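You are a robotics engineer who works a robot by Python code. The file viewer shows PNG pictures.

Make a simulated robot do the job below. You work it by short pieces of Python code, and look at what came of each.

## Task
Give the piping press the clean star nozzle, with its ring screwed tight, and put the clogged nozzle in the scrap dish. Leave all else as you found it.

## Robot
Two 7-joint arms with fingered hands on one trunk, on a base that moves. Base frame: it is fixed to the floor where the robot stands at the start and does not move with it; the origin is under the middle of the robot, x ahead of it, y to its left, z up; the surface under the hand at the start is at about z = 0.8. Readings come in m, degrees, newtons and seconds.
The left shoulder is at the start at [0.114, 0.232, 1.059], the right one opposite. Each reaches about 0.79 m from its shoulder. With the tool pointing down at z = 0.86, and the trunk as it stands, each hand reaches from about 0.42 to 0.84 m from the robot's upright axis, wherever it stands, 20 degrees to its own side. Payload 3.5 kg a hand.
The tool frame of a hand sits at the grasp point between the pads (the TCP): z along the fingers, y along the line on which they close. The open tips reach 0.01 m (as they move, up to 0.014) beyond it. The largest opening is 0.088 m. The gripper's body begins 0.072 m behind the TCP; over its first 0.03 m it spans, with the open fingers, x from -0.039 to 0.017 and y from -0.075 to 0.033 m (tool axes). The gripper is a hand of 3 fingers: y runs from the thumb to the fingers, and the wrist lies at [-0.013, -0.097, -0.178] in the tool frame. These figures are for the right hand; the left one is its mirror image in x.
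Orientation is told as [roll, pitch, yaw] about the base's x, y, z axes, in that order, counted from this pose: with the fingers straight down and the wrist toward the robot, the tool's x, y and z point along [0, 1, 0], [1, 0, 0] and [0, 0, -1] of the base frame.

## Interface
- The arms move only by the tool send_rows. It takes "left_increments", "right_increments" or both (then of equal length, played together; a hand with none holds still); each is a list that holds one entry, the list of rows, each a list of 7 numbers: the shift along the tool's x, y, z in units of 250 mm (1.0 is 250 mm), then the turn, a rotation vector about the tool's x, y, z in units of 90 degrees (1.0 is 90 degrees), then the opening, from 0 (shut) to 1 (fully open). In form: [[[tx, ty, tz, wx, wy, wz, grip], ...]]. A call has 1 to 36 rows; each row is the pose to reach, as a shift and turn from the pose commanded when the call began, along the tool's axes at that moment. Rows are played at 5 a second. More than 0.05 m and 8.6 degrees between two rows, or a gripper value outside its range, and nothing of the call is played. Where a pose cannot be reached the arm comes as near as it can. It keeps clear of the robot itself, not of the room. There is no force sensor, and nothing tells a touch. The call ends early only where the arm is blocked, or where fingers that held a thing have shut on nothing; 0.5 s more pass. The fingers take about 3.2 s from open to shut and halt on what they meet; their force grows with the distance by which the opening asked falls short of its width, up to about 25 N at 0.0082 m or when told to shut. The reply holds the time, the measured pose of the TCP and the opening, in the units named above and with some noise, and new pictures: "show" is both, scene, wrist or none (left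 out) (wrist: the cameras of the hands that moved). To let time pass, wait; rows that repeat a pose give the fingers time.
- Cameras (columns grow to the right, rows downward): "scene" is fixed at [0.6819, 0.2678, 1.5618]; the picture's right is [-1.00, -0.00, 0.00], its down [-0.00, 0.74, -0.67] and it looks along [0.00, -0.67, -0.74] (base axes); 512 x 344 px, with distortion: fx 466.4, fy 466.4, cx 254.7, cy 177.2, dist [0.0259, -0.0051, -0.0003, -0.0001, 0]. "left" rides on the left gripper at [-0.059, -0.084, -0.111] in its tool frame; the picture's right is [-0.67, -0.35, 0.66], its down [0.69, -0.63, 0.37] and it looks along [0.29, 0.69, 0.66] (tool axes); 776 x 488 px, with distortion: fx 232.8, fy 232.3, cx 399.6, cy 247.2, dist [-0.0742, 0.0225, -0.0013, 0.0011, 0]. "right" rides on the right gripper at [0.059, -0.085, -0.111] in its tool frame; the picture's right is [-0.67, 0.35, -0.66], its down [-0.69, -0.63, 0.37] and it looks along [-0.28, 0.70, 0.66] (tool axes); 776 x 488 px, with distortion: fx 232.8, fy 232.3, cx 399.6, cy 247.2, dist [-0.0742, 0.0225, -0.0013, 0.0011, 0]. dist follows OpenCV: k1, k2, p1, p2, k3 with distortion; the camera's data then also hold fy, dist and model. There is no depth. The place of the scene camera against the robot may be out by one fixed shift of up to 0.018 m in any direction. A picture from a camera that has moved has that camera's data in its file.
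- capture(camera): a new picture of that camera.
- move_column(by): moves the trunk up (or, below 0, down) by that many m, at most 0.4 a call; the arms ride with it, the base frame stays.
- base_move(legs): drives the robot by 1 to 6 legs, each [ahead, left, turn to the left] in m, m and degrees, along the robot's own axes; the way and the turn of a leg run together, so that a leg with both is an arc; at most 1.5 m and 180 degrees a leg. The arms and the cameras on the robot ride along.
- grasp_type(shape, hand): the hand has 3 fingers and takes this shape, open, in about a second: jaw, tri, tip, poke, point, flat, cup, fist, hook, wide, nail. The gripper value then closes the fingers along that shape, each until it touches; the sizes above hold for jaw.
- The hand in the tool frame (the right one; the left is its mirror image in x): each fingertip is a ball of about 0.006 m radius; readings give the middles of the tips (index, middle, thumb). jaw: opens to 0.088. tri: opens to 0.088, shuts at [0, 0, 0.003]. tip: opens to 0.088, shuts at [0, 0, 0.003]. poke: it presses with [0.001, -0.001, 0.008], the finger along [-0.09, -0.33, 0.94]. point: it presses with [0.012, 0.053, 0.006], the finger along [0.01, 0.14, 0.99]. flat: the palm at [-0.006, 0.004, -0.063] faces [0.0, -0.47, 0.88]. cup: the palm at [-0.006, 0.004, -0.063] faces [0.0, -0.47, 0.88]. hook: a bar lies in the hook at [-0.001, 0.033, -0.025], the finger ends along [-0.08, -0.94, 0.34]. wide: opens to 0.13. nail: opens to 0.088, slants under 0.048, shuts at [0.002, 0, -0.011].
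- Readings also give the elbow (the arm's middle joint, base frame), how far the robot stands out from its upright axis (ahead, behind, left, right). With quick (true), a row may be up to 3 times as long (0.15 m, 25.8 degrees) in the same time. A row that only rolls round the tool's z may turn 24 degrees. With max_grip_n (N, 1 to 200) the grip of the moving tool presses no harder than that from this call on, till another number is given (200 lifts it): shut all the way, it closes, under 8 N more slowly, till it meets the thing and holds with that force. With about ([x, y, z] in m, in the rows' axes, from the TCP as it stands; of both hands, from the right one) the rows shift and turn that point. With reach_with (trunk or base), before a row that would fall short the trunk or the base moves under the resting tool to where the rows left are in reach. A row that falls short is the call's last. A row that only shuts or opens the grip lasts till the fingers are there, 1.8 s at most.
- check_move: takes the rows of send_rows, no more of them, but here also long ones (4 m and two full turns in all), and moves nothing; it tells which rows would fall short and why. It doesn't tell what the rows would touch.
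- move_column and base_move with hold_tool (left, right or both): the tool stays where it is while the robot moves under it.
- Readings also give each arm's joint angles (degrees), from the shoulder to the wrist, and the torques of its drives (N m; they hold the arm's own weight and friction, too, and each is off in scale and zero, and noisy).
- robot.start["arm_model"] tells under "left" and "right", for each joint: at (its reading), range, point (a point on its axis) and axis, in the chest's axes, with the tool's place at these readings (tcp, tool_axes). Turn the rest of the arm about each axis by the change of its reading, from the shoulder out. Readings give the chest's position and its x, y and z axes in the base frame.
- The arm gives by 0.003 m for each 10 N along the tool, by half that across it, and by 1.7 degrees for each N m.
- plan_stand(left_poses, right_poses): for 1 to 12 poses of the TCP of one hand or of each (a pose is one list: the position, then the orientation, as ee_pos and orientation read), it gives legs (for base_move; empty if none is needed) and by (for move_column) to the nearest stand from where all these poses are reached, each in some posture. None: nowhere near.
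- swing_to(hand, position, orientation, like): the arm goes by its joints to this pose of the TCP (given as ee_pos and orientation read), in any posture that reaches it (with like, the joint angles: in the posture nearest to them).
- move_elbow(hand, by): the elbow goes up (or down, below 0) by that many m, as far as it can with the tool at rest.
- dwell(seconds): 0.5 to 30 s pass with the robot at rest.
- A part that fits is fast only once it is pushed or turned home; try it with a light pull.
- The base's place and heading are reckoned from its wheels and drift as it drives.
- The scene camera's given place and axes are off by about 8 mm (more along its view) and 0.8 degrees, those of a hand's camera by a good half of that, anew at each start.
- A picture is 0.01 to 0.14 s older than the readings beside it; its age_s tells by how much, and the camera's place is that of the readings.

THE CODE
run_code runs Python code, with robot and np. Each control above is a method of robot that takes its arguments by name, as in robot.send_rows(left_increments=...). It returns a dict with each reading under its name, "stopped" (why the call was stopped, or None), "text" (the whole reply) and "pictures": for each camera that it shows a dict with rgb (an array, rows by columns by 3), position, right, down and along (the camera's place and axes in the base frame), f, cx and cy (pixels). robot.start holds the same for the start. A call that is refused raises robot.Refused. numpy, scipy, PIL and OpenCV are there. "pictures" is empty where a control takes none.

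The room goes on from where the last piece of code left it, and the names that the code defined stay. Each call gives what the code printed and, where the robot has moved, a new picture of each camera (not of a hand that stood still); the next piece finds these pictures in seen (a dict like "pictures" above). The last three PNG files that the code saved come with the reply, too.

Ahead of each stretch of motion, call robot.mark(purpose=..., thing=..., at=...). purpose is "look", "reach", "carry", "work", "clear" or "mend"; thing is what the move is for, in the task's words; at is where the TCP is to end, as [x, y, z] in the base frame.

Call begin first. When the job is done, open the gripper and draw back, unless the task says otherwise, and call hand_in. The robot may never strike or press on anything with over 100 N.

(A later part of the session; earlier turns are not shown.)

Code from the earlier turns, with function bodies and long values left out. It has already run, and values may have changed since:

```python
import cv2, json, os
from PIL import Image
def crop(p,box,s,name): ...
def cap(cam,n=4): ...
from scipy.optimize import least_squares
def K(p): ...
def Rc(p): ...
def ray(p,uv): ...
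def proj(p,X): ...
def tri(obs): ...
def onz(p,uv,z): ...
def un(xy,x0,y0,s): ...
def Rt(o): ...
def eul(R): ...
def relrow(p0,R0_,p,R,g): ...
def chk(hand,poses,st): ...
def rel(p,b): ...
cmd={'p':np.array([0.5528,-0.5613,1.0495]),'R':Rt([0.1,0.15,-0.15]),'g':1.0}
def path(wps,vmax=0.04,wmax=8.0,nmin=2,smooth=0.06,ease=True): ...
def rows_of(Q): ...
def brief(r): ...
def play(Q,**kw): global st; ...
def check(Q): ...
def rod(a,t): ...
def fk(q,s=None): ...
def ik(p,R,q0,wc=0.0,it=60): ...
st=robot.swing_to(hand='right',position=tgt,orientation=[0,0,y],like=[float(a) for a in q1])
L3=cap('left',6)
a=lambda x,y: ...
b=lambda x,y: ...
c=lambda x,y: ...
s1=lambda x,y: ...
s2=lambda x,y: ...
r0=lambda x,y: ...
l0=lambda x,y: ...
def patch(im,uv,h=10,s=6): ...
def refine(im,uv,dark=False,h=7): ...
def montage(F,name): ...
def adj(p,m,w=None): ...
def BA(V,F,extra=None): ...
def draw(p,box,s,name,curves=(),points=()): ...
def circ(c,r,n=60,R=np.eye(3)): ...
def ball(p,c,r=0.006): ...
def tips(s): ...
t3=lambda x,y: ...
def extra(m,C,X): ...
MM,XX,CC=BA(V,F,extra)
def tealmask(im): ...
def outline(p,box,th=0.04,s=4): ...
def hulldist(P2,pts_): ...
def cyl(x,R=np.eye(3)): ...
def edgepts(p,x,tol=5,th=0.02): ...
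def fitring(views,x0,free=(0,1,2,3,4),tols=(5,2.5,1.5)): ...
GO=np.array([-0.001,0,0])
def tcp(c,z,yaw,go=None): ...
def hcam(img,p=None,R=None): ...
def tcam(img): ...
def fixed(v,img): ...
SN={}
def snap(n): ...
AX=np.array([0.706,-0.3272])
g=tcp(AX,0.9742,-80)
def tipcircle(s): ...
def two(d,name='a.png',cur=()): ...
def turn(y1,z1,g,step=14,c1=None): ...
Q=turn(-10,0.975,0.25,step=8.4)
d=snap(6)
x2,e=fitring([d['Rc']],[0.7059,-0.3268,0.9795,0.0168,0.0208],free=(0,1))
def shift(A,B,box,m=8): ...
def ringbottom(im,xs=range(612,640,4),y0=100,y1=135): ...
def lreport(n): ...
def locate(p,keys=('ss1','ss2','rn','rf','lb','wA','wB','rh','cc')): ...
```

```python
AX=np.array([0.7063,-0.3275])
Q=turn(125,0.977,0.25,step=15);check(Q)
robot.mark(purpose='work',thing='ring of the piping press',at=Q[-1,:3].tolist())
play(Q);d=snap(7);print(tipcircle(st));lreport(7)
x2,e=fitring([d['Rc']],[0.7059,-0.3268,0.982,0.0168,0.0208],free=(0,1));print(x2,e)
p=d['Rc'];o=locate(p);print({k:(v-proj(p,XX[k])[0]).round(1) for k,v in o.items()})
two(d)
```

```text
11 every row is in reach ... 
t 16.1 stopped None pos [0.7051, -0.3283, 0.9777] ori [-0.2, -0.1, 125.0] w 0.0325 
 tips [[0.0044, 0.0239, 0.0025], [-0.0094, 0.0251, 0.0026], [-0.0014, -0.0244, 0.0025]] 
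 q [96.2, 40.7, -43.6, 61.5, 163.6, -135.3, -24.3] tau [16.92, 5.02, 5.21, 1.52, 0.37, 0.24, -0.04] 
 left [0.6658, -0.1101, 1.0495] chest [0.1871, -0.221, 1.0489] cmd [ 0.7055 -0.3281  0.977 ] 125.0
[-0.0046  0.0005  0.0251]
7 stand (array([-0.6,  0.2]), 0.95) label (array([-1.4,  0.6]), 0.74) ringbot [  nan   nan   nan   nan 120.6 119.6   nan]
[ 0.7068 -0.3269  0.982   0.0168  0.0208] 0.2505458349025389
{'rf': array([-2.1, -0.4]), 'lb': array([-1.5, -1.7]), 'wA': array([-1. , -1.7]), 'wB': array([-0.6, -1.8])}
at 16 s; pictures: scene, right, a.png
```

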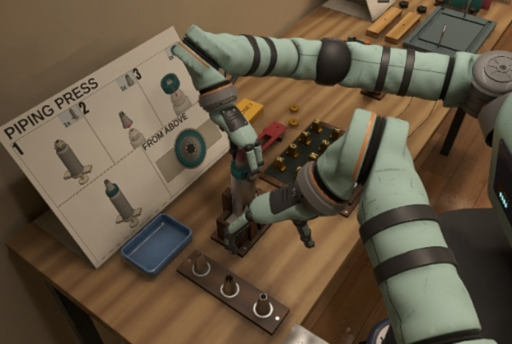

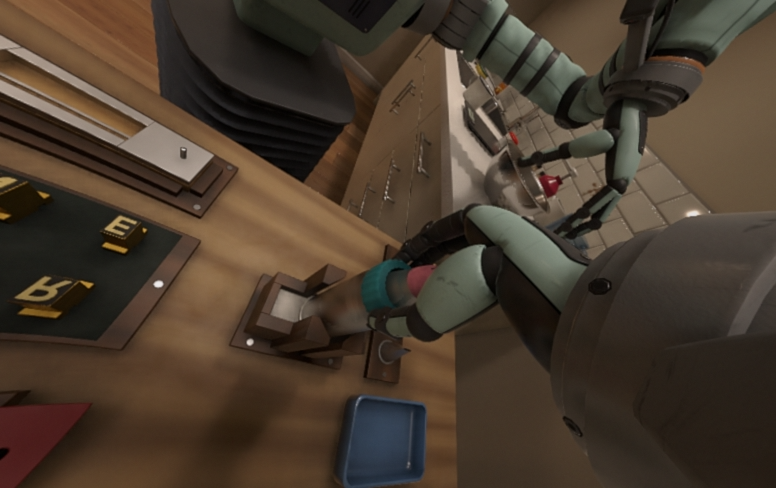

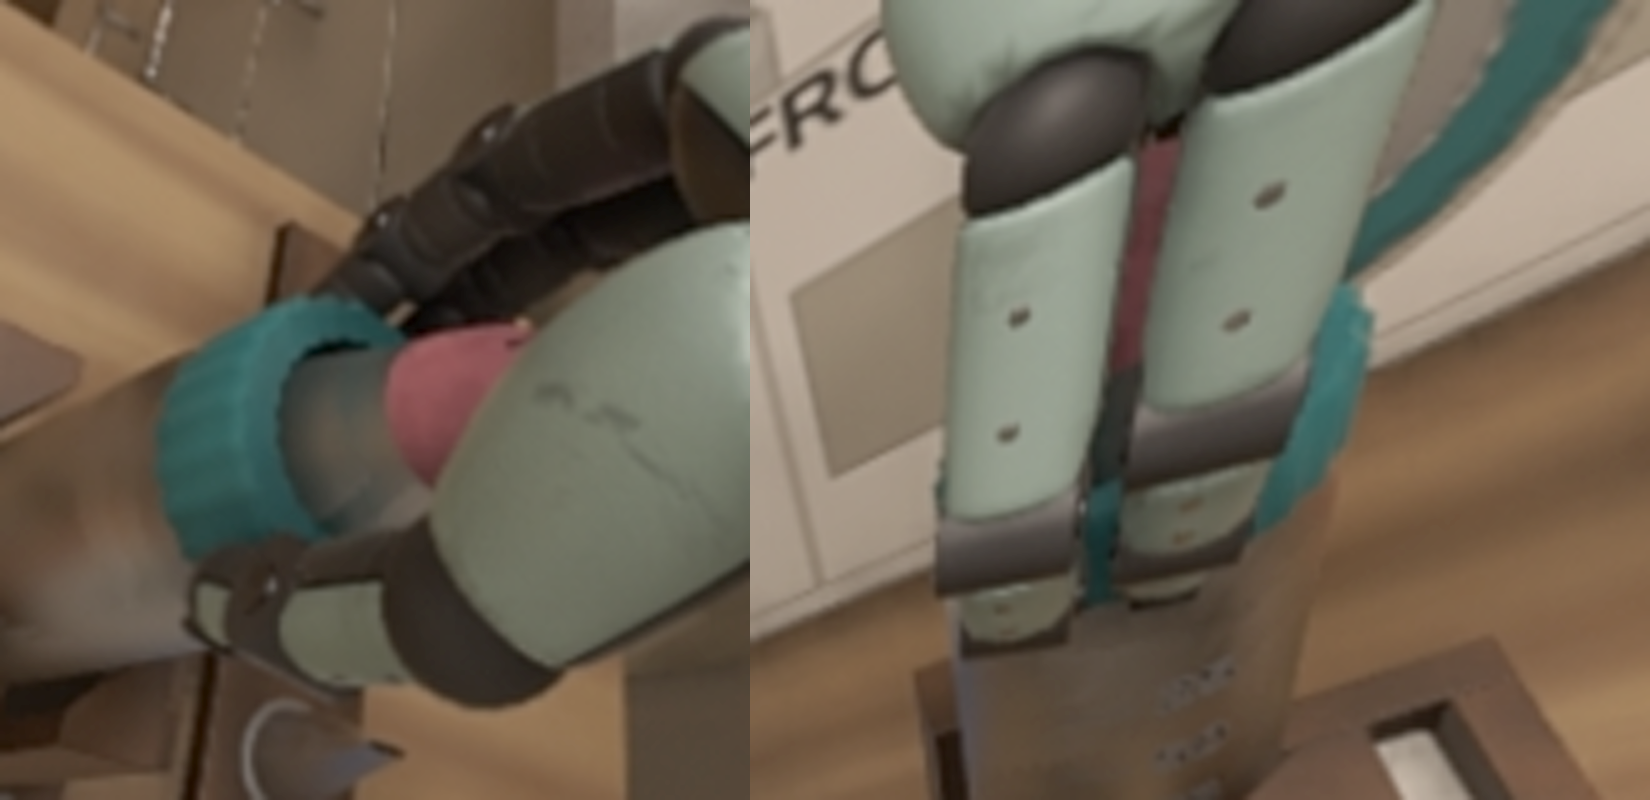

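```python
def hold(g,n=1): return np.array([list(cmd['p'])+[0,0,cmd['yaw'],g]]*n)
def playturn(Q,**kw):
    # rows are relative rotation vectors; keep them continuous beyond 180 deg
    return play(Q,**kw)
Q=np.r_[hold(0.62),turn(-78,0.9768,0.62,step=22)];check(Q)
robot.mark(purpose='reach',thing='ring of the piping press',at=Q[-1,:3].tolist())
play(Q);d=snap(8);lreport(8)
x2,e=fitring([d['Rc']],[0.7059,-0.3268,0.9815,0.0168,0.0208],free=(0,1));print(x2,e)
p=d['Rc'];o=locate(p);print({k:(v-proj(p,XX[k])[0]).round(1) for k,v in o.items()})
two(d);two(SN[4],'b.png')
```

```text
12 right hand would fall short: row 11, 12 (row 11: joint 5 at  ... (row 11: joint 5 at its end (1 is at the shoulder); short by 0.001 m and 165.0 degrees; another posture of the arm reaches the last pose; with reach_with the robot looks for a place from which the row
t 19.9 stopped None pos [0.7062, -0.3267, 0.9751] ori [0.0, 0.0, -78.0] w 0.0555 
 tips [[0.0048, 0.034, 0.003], [-0.0096, 0.0325, 0.0029], [0.0011, -0.0343, 0.003]] 
 q [142.8, 32.9, -120.6, 79.7, 150.1, -114.7, 173.1] tau [13.64, 4.92, 3.64, -3.32, -0.34, -0.35, 0.01] 
 left [0.6663, -0.11, 1.049] chest [0.187, -0.2208, 1.0487] cmd [ 0.7073 -0.3273  0.9768] -78.0
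8 stand (array([-0.2,  0.2]), 0.97) label (array([-0.8,  0.8]), 0.93) ringbot [  nan 102.2 122.2 121.9 122.  121.4 120.7]
[ 0.7066 -0.3258  0.9815  0.0168  0.0208] 0.34173336707243607
{'ss1': array([-0.3, -0.3]), 'rf': array([-1. , -0.4]), 'wA': array([-0.1, -0.7]), 'wB': array([ 0.1, -0.6]), 'rh': array([-0.1, -0.7]), 'cc': array([-0.6, -0.5])}
at 20 s; pictures: scene, right, a.png, b.png
```

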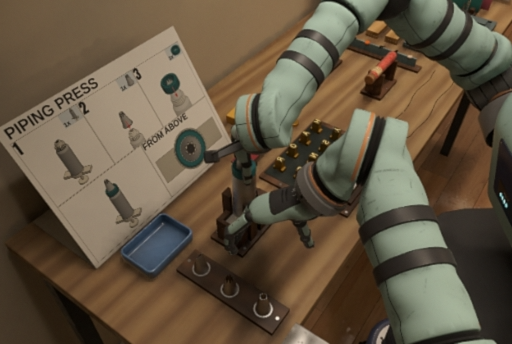

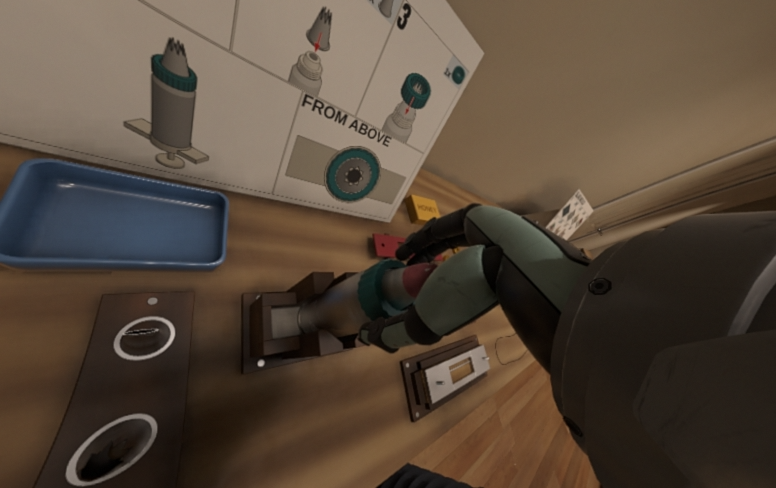

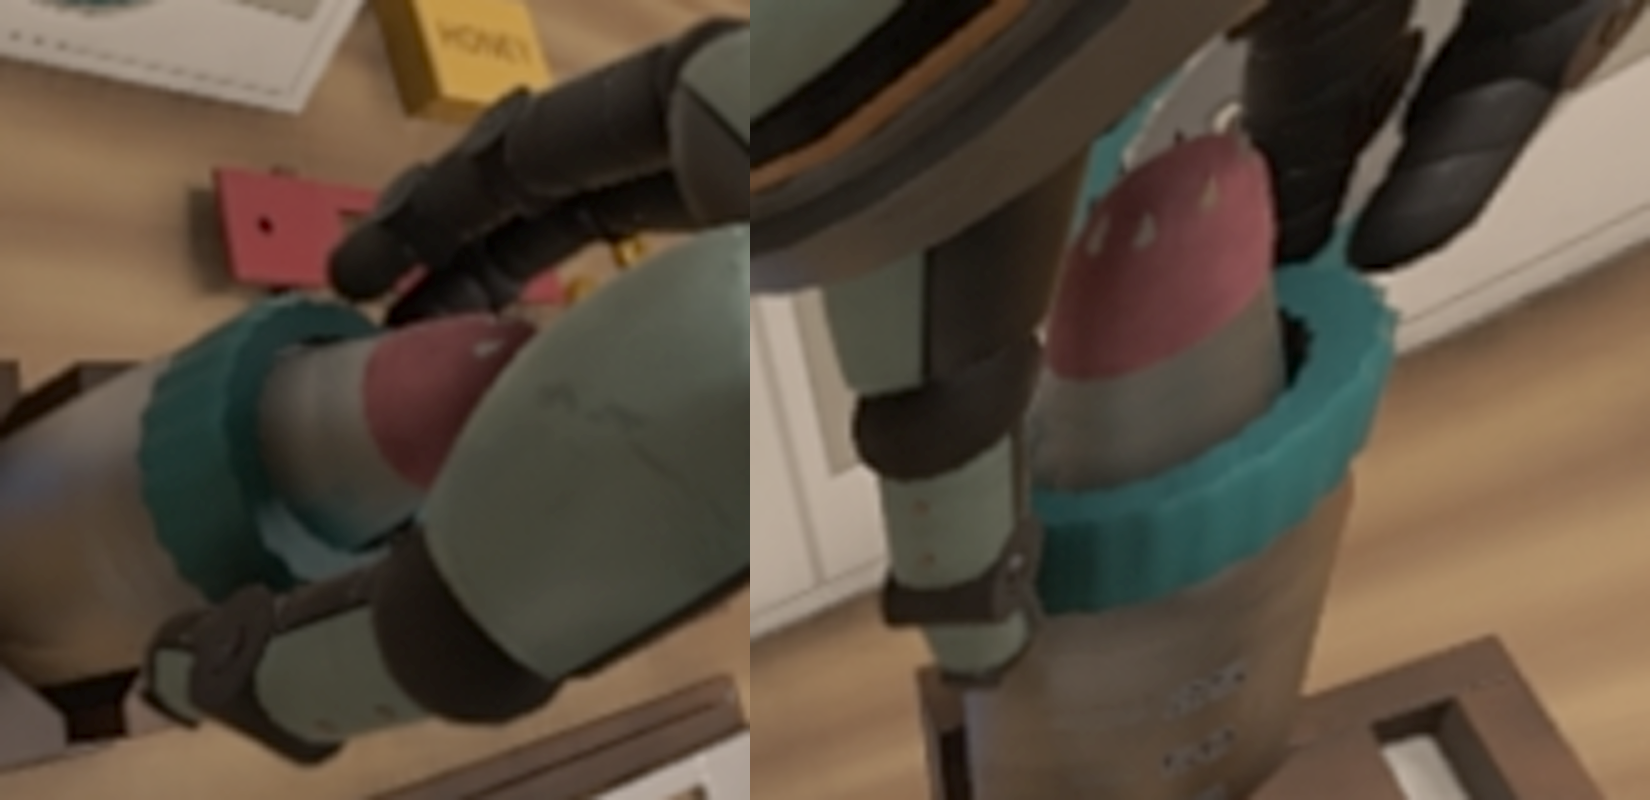

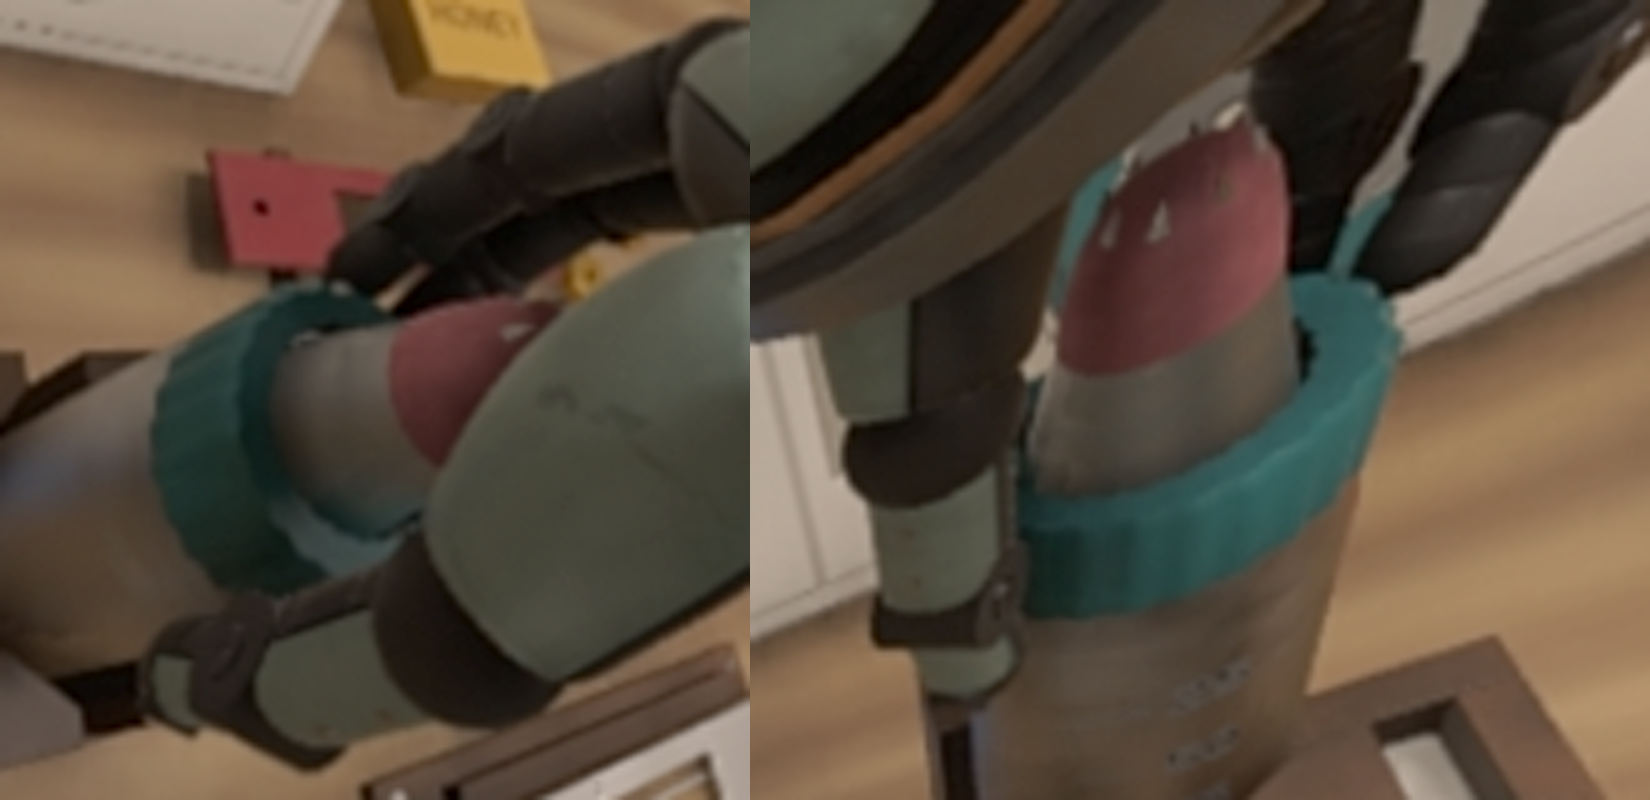

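```python
def rows_of(Q):
    rows=[];prev=np.zeros(3)
    for q in Q:
        r=relrow(cmd['p'],cmd['R'],q[:3],Rt(q[3:6]),float(np.clip(q[6],0,1)))
        w=np.array(r[3:6]);n=np.linalg.norm(w)
        if n>1e-6:
            w2=w/n*(n-4)
            if np.linalg.norm(w2-prev)<np.linalg.norm(w-prev): w=w2
        prev=w;r[3:6]=[float(a) for a in w];rows.append(r)
    return rows
def check(Q):
    t=robot.check_move(right_increments=[rows_of(Q)])['text'].split('\n')[0]
    print(len(Q),t[:60],'...',t[t.find('('):][:200] if '(' in t else '');return t.startswith('every')
AX=np.array([0.7061,-0.3273])
Q=np.r_[hold(0.3),turn(120,0.9786,0.3,step=17)]
assert check(Q)
robot.mark(purpose='work',thing='ring of the piping press',at=Q[-1,:3].tolist())
play(Q,max_grip_n=15);d=snap(9);lreport(9)
x2,e=fitring([d['Rc']],[0.7059,-0.3268,0.983,0.0168,0.0208],free=(0,1));print(x2,e)
p=d['Rc'];o=locate(p);print({k:(v-proj(p,XX[k])[0]).round(1) for k,v in o.items()})
two(d);two(SN[7],'b.png')
```

```text
14 every row is in reach ... 
t 24.2 stopped None pos [0.7049, -0.3292, 0.9775] ori [0.2, -0.4, 119.9] w 0.0347 
 tips [[0.0054, 0.0243, 0.0032], [-0.0091, 0.0239, 0.003], [-0.0005, -0.0247, 0.0024]] 
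 q [100.9, 46.9, -57.0, 64.9, 164.1, -119.8, -32.1] tau [16.46, 4.89, 5.4, 0.53, 0.44, 0.28, 0.04] 
 left [0.666, -0.1099, 1.0493] chest [0.1877, -0.2208, 1.0476] cmd [ 0.7052 -0.3278  0.9786] 120.0
9 stand (array([0.2, 0.2]), 0.98) label (array([ 0.8, -0.4]), 0.94) ringbot [  nan   nan   nan 109.9 111.6   nan   nan]
[ 0.7053 -0.3271  0.983   0.0168  0.0208] 0.309384641365682
{'rn': array([-0.6, -0. ]), 'rf': array([-0.3,  0. ]), 'lb': array([0.1, 0.5]), 'wA': array([-0.1,  0.2]), 'wB': array([-0.3, -0.1])}
at 24 s; pictures: scene, right, a.png, b.png
```

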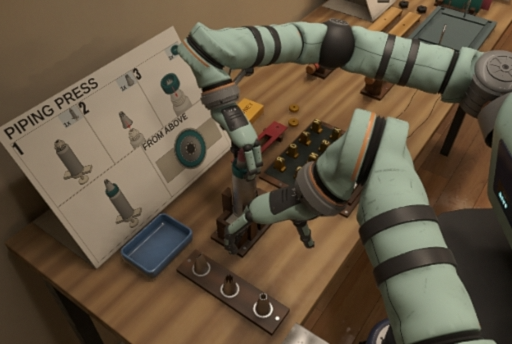

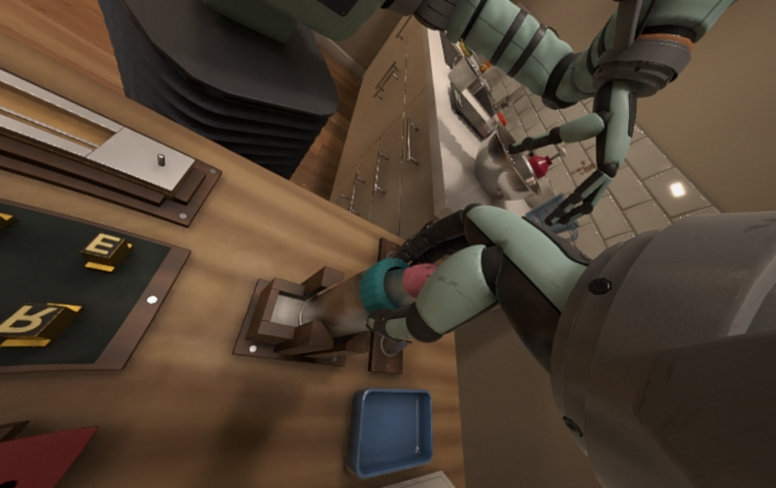

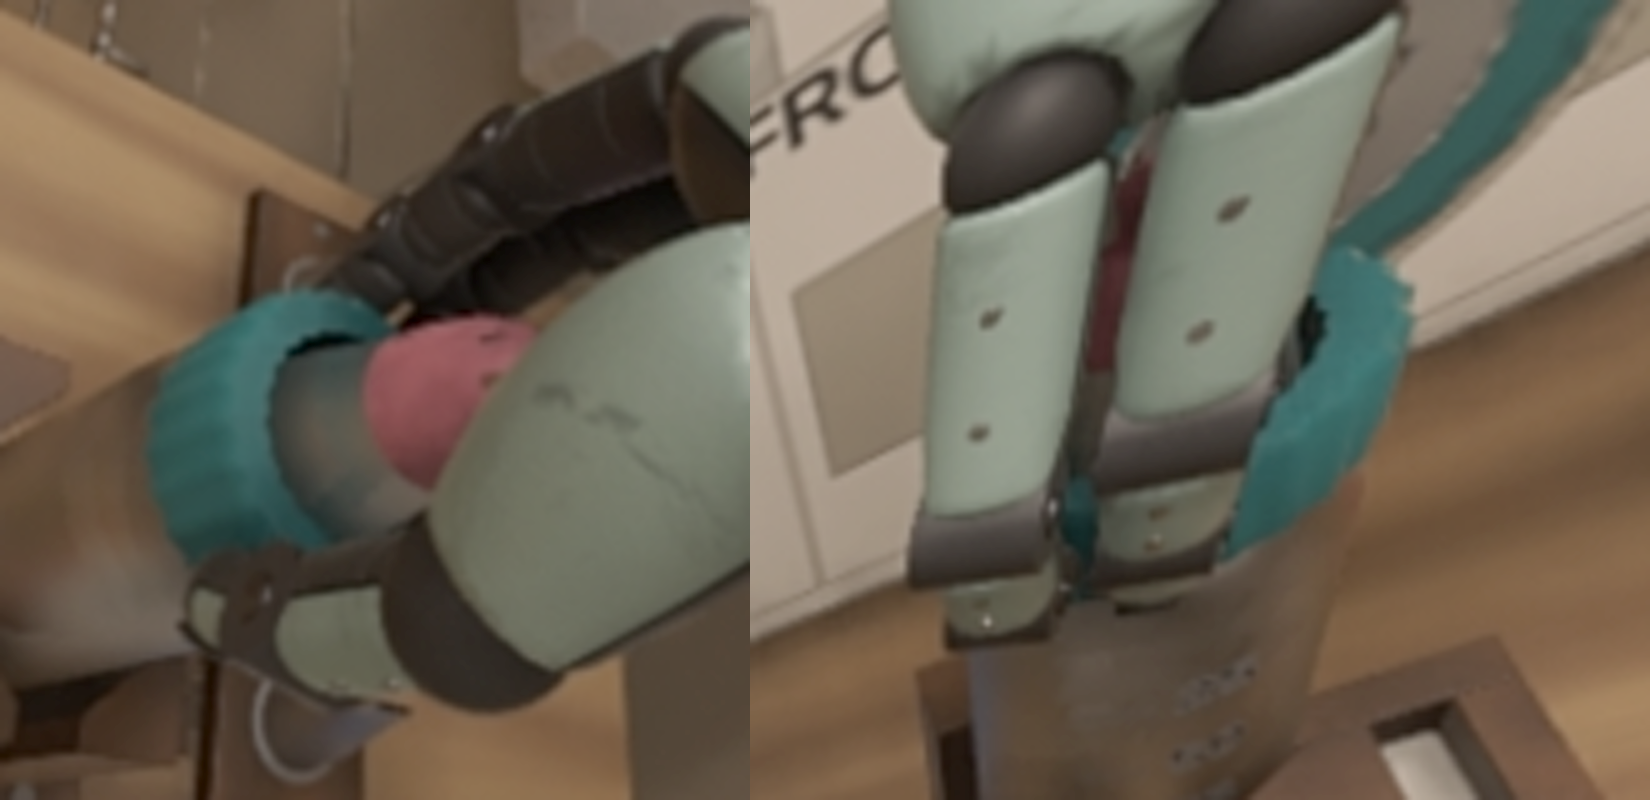

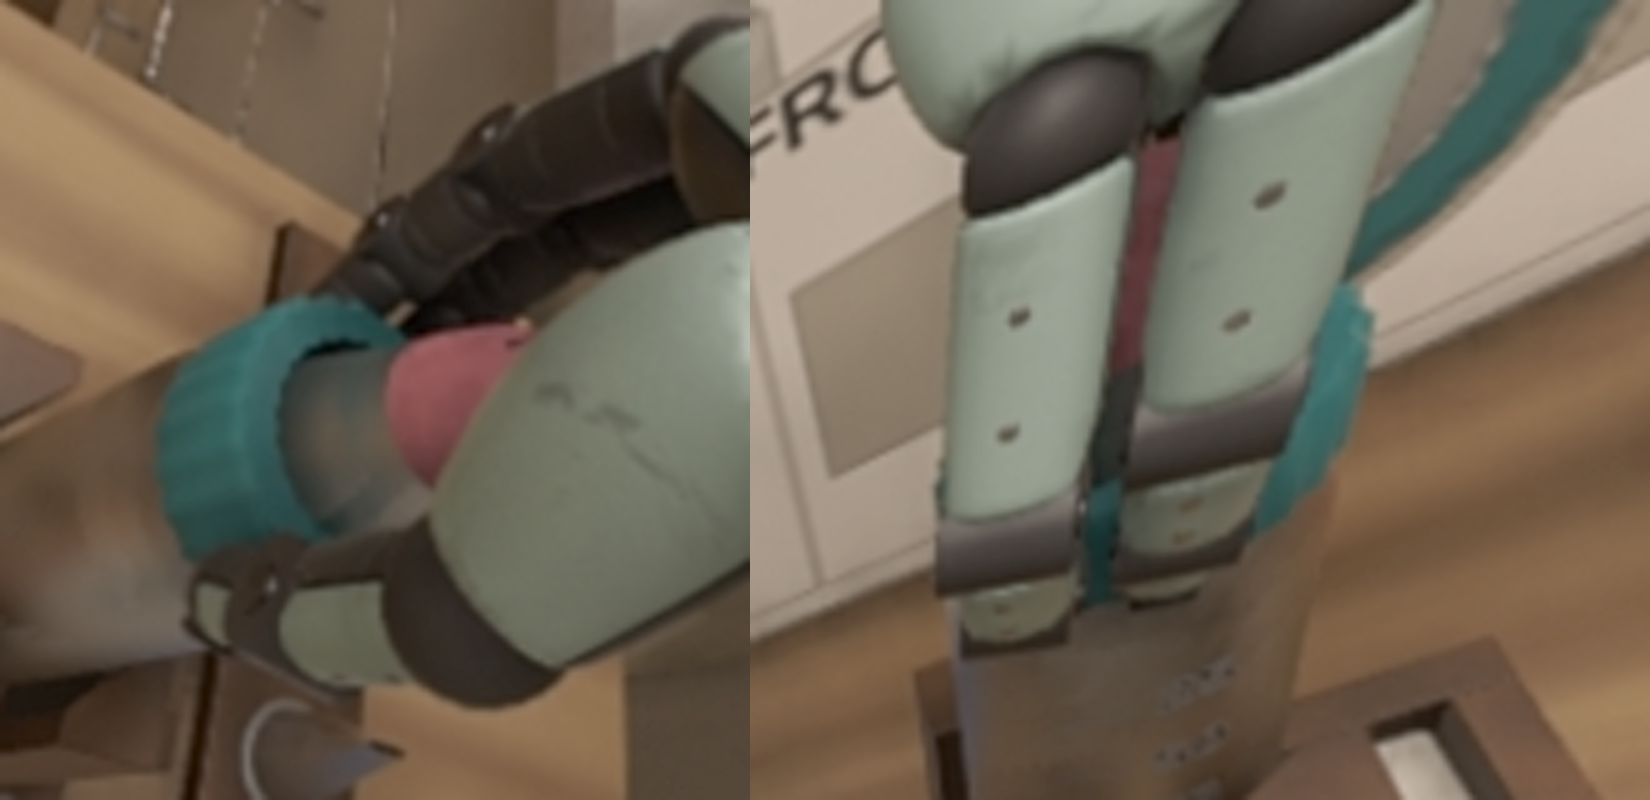

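```python
Q=path([(cmd['p']+[0,0,0.004],120,0.3)],nmin=2);assert check(Q)
robot.mark(purpose='work',thing='ring of the piping press',at=Q[-1,:3].tolist())
play(Q);d=snap(10);lreport(10)
two(d)
```

```text
2 every row is in reach ... 
t 24.9 stopped None pos [0.7043, -0.329, 0.9805] ori [0.2, -0.4, 119.9] w 0.0348 
 tips [[0.0054, 0.0243, 0.0032], [-0.0091, 0.0239, 0.003], [-0.0005, -0.0247, 0.0024]] 
 q [100.4, 46.5, -55.2, 64.7, 163.9, -121.3, -30.5] tau [16.38, 4.77, 5.85, 0.5, 0.55, 0.39, 0.02] 
 left [0.6661, -0.1101, 1.0495] chest [0.1882, -0.221, 1.0485] cmd [ 0.7052 -0.3278  0.9826] 120.0
10 stand (array([0.2, 0.4]), 0.82) label (array([ 2.4, -2.4]), 0.84) ringbot [  nan   nan   nan 105.9 116.6   nan   nan]
at 25 s; pictures: scene, right, a.png
```

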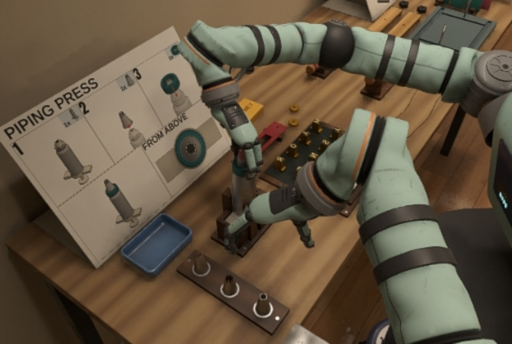

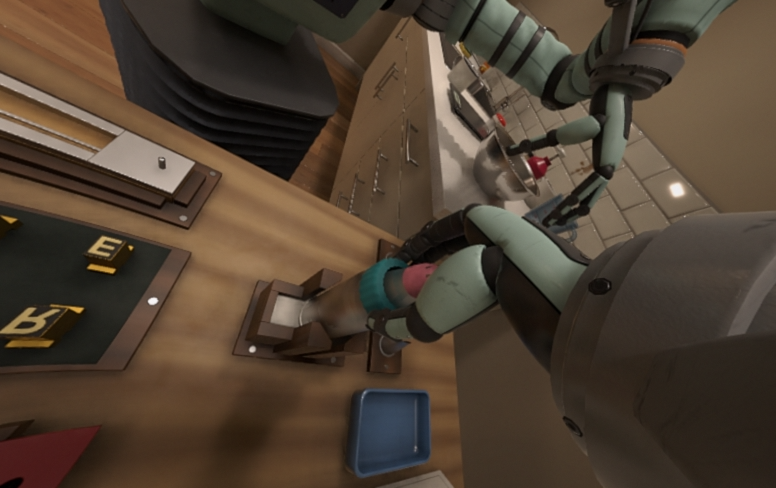

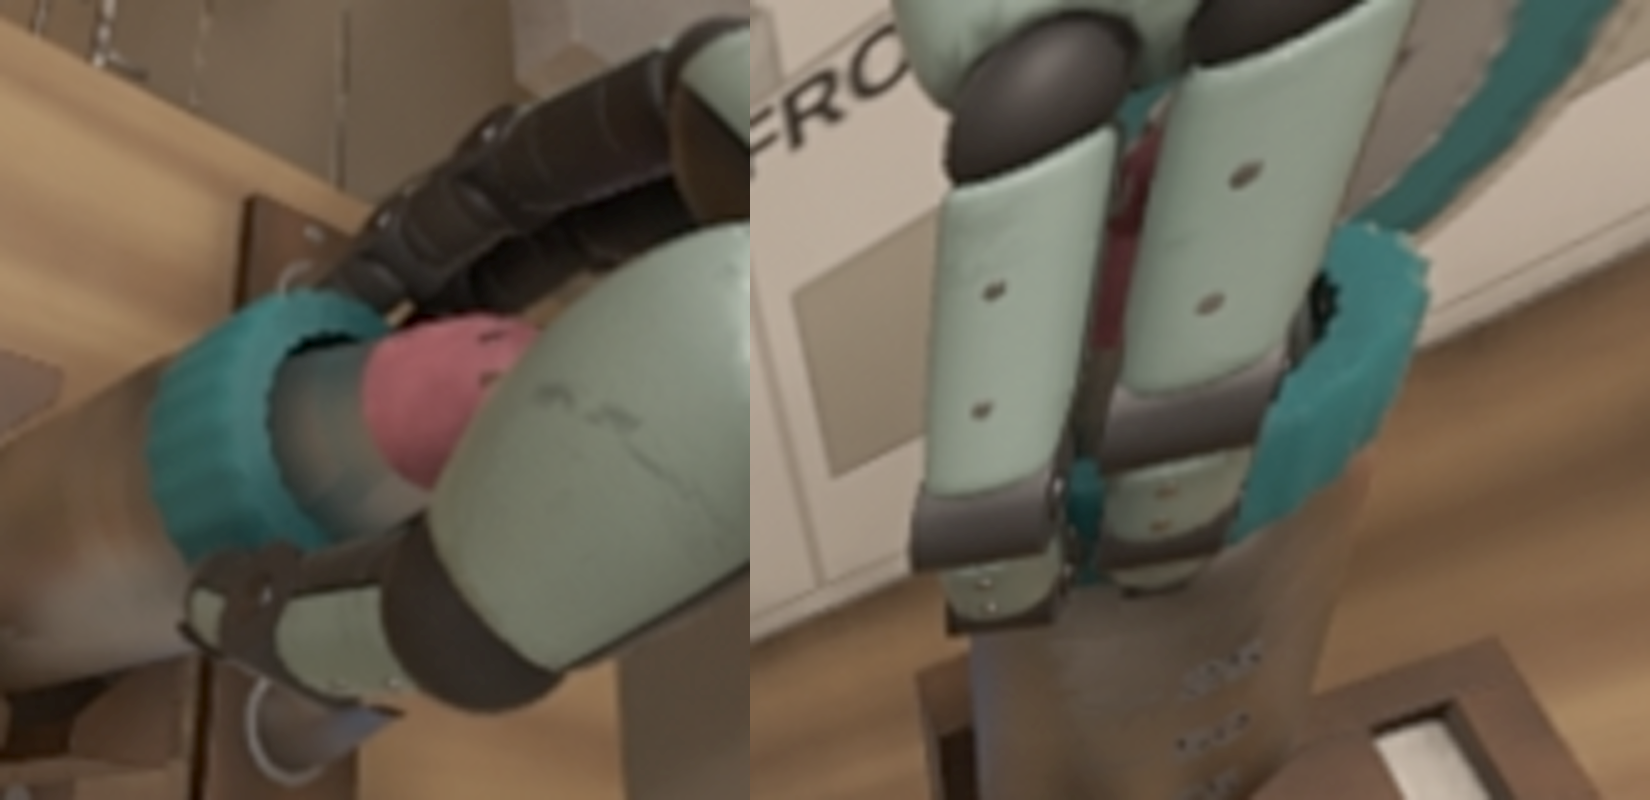

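```python
p9=SN[9]['p']
A=np.array([list(p9+[0,0,0.0015])+[0,0,120,0.3],list(p9)+[0,0,120,0.3],list(p9)+[0,0,120,0.62]])
sv=dict(cmd);cmd['p']=p9.copy();B=turn(-78,0.9788,0.62,step=22);cmd.update(sv)
Q=np.r_[A,B];assert check(Q)
robot.mark(purpose='reach',thing='ring of the piping press',at=Q[-1,:3].tolist())
play(Q);d=snap(11);lreport(11)
x2,e=fitring([d['Rc']],[0.7059,-0.3268,0.9828,0.0168,0.0208],free=(0,1));print(x2,e)
two(d)
```

```text
14 every row is in reach ... 
t 29.0 stopped None pos [0.7067, -0.3267, 0.9791] ori [-0.2, 0.3, -78.1] w 0.0541 
 tips [[0.0047, 0.0333, 0.0044], [-0.0092, 0.0335, 0.004], [0.0005, -0.0337, 0.0025]] 
 q [143.1, 33.1, -120.4, 79.3, 150.6, -115.2, 172.8] tau [14.25, 5.19, 3.48, -3.38, -0.32, -0.24, -0.04] 
 left [0.6662, -0.1093, 1.049] chest [0.188, -0.2208, 1.0477] cmd [ 0.7071 -0.3271  0.9788] -78.0
11 stand (array([ 0.6, -0.2]), 0.98) label (array([ 1.4, -0.8]), 0.93) ringbot [  nan   nan 119.1 119.9 119.4 119.3 118.7]
[ 0.7058 -0.3268  0.9828  0.0168  0.0208] 0.2910715421928103
at 29 s; pictures: scene, right, a.png
```

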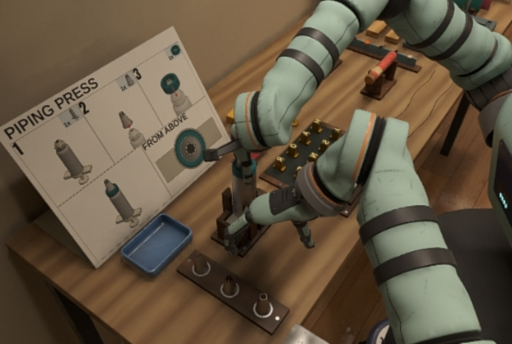

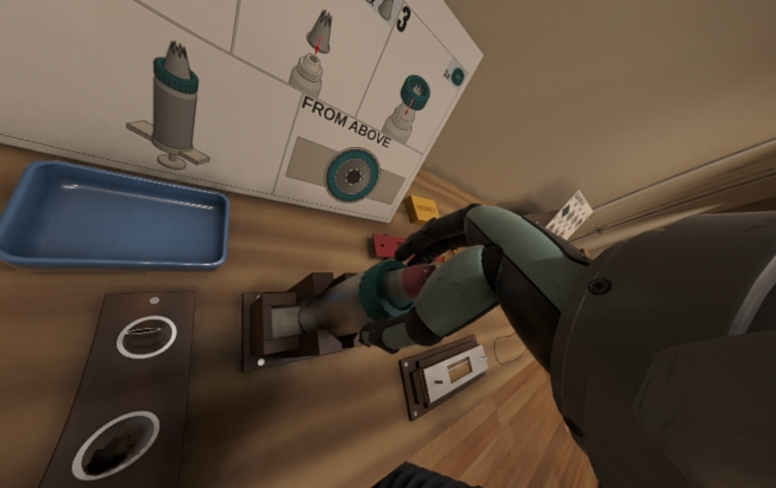

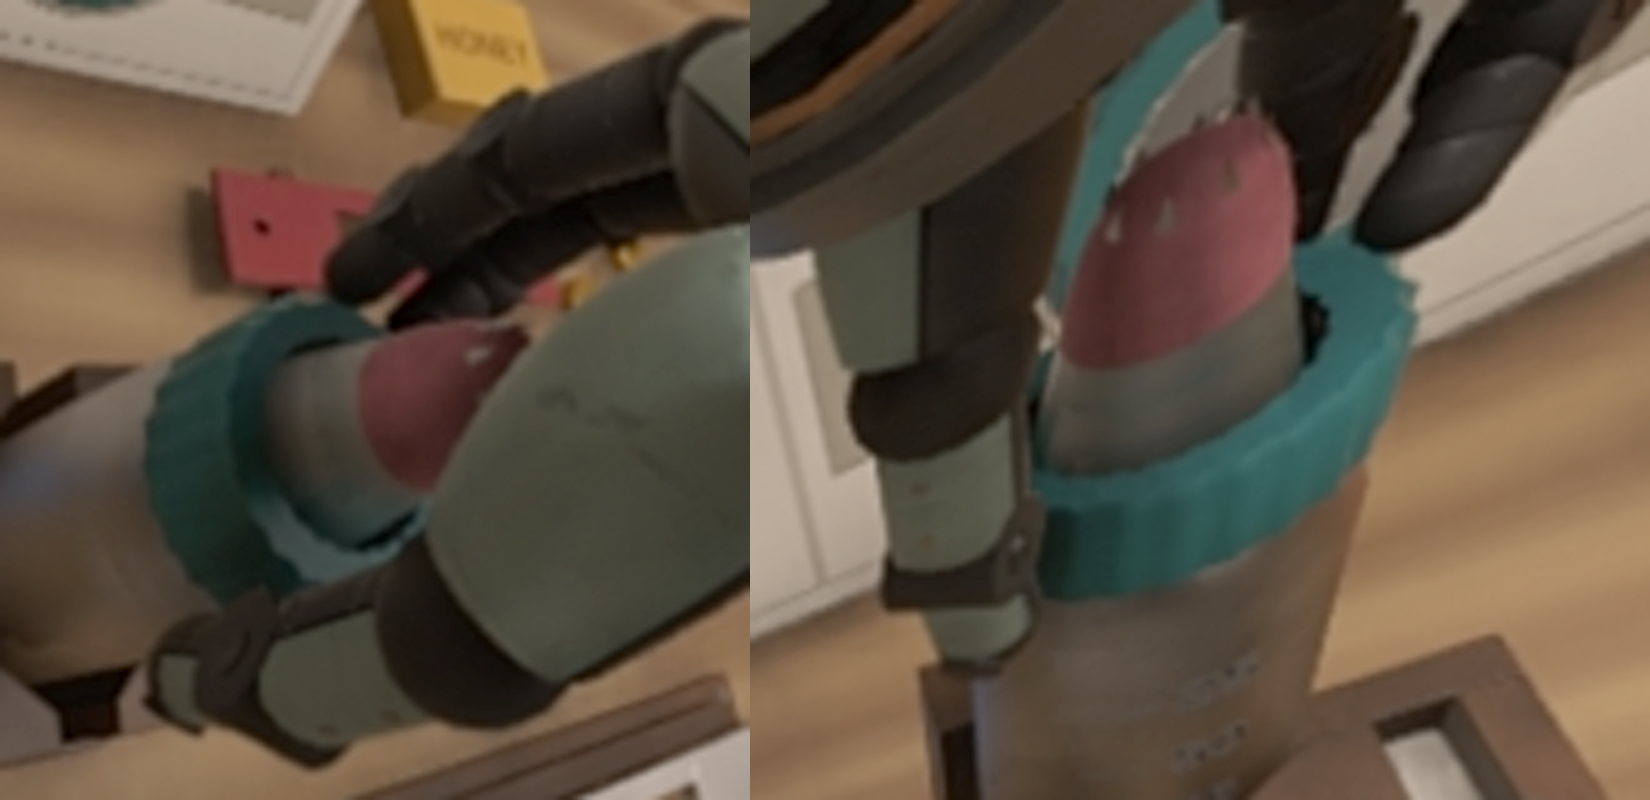

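```python
Q=np.r_[hold(0.3),turn(118,0.9806,0.3,step=19)]
e_=Q[-1].copy();Q=np.r_[Q,[e_+[0,0,0.002,0,0,0,0],e_+[0,0,0.004,0,0,0,0]]]
assert check(Q)
robot.mark(purpose='work',thing='ring of the piping press',at=Q[-1,:3].tolist())
play(Q);d=snap(12);lreport(12)
two(d)
```

```text
15 every row is in reach ... 
t 32.9 stopped None pos [0.7067, -0.3281, 0.9848] ori [0.0, 0.0, 117.9] w 0.034 
 tips [[0.0064, 0.024, 0.0025], [-0.009, 0.0238, 0.0038], [-0.0017, -0.0247, 0.0021]] 
 q [101.6, 47.4, -57.6, 64.9, 163.6, -118.3, -31.3] tau [17.16, 4.65, 5.71, 0.25, 0.61, 0.32, 0.03] 
 left [0.6664, -0.1103, 1.0487] chest [0.1875, -0.2215, 1.0494] cmd [ 0.7052 -0.3278  0.9846] 118.0
12 stand (array([0. , 0.4]), 0.8) label (array([-0.6,  0.6]), 0.65) ringbot [  nan   nan 113.2 114.7 112.7   nan   nan]
at 33 s; pictures: scene, right, a.png
```

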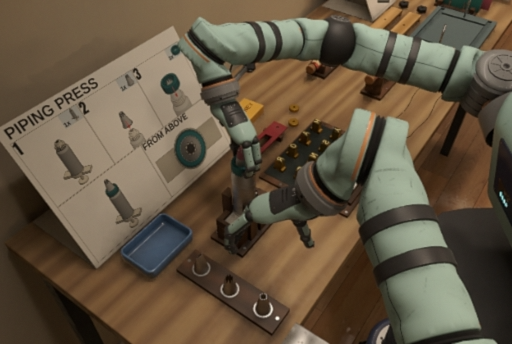

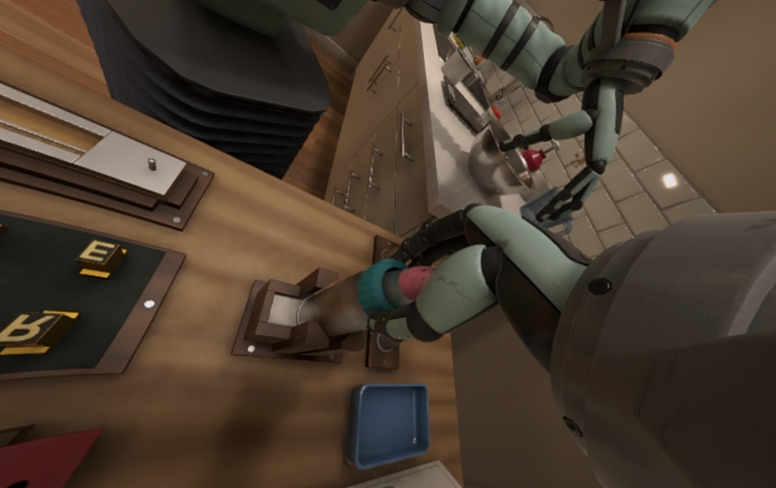

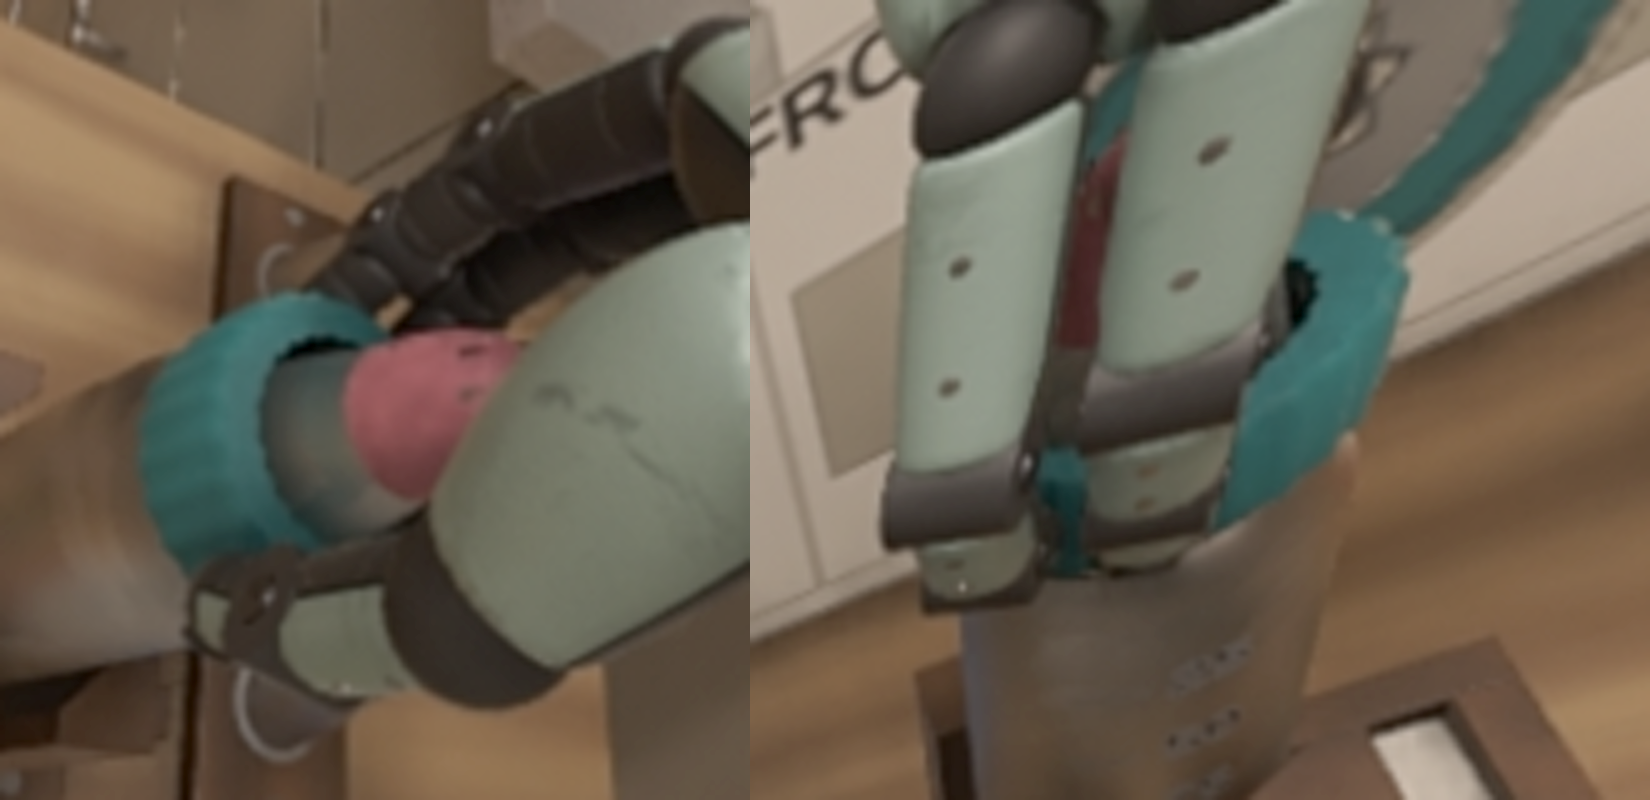

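```python
def seq(*fs):
    sv=dict(cmd);out=[]
    for f in fs:
        Q=f();out.append(Q);q=Q[-1];cmd.update(p=np.array(q[:3]),R=Rt(q[3:6]),g=float(q[6]),yaw=float(q[5]))
    cmd.update(sv);return np.concatenate(out)
def dz(*ds): return np.array([list(cmd['p']+[0,0,x])+[0,0,cmd['yaw'],cmd['g']] for x in ds])
Q=seq(lambda:dz(-0.0025,-0.004),lambda:hold(0.62),lambda:turn(-78,0.9800,0.62,step=23));assert check(Q)
robot.mark(purpose='reach',thing='ring of the piping press',at=Q[-1,:3].tolist())
play(Q);d=snap(13);lreport(13);two(d,'a.png')
assert not st['stopped']
Q=seq(lambda:hold(0.3),lambda:turn(118,0.9818,0.3,step=20),lambda:dz(0.002,0.004));assert check(Q)
robot.mark(purpose='work',thing='ring of the piping press',at=Q[-1,:3].tolist())
play(Q);d=snap(14);lreport(14);two(d,'b.png')
```

```text
13 every row is in reach ... 
t 36.7 stopped None pos [0.7065, -0.3259, 0.9793] ori [-0.1, 0.1, -78.0] w 0.0545 
 tips [[0.0049, 0.0334, 0.0037], [-0.0091, 0.0331, 0.004], [0.0012, -0.0344, 0.0031]] 
 q [143.2, 32.9, -120.5, 79.5, 150.6, -115.1, 172.9] tau [13.99, 5.29, 3.28, -3.57, -0.34, -0.24, 0.05] 
 left [0.6655, -0.1096, 1.0485] chest [0.1875, -0.2204, 1.0482] cmd [ 0.7071 -0.3271  0.98  ] -78.0
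13 stand (array([ 0.4, -0.4]), 0.98) label (array([ 1.2, -1. ]), 0.92) ringbot [  nan   nan 117.4 118.1 117.8 117.4 117.1]
14 every row is in reach ... 
t 40.6 stopped None pos [0.7065, -0.3274, 0.984] ori [0.0, 0.3, 117.9] w 0.0356 
 tips [[0.0053, 0.0244, 0.0035], [-0.0088, 0.0238, 0.003], [0.0, -0.0238, 0.0015]] 
 q [102.4, 47.7, -59.1, 65.2, 163.9, -117.3, -32.1] tau [17.18, 4.61, 5.79, 0.16, 0.69, 0.37, 0.01] 
 left [0.6651, -0.1096, 1.0488] chest [0.1881, -0.2227, 1.0493] cmd [ 0.7052 -0.3278  0.9858] 118.0
14 stand (array([0. , 0.2]), 0.8) label (array([-1. ,  0.8]), 0.61) ringbot [  nan 101.7 113.3 113.4   nan   nan   nan]
at 41 s; pictures: scene, a.png, b.png
```

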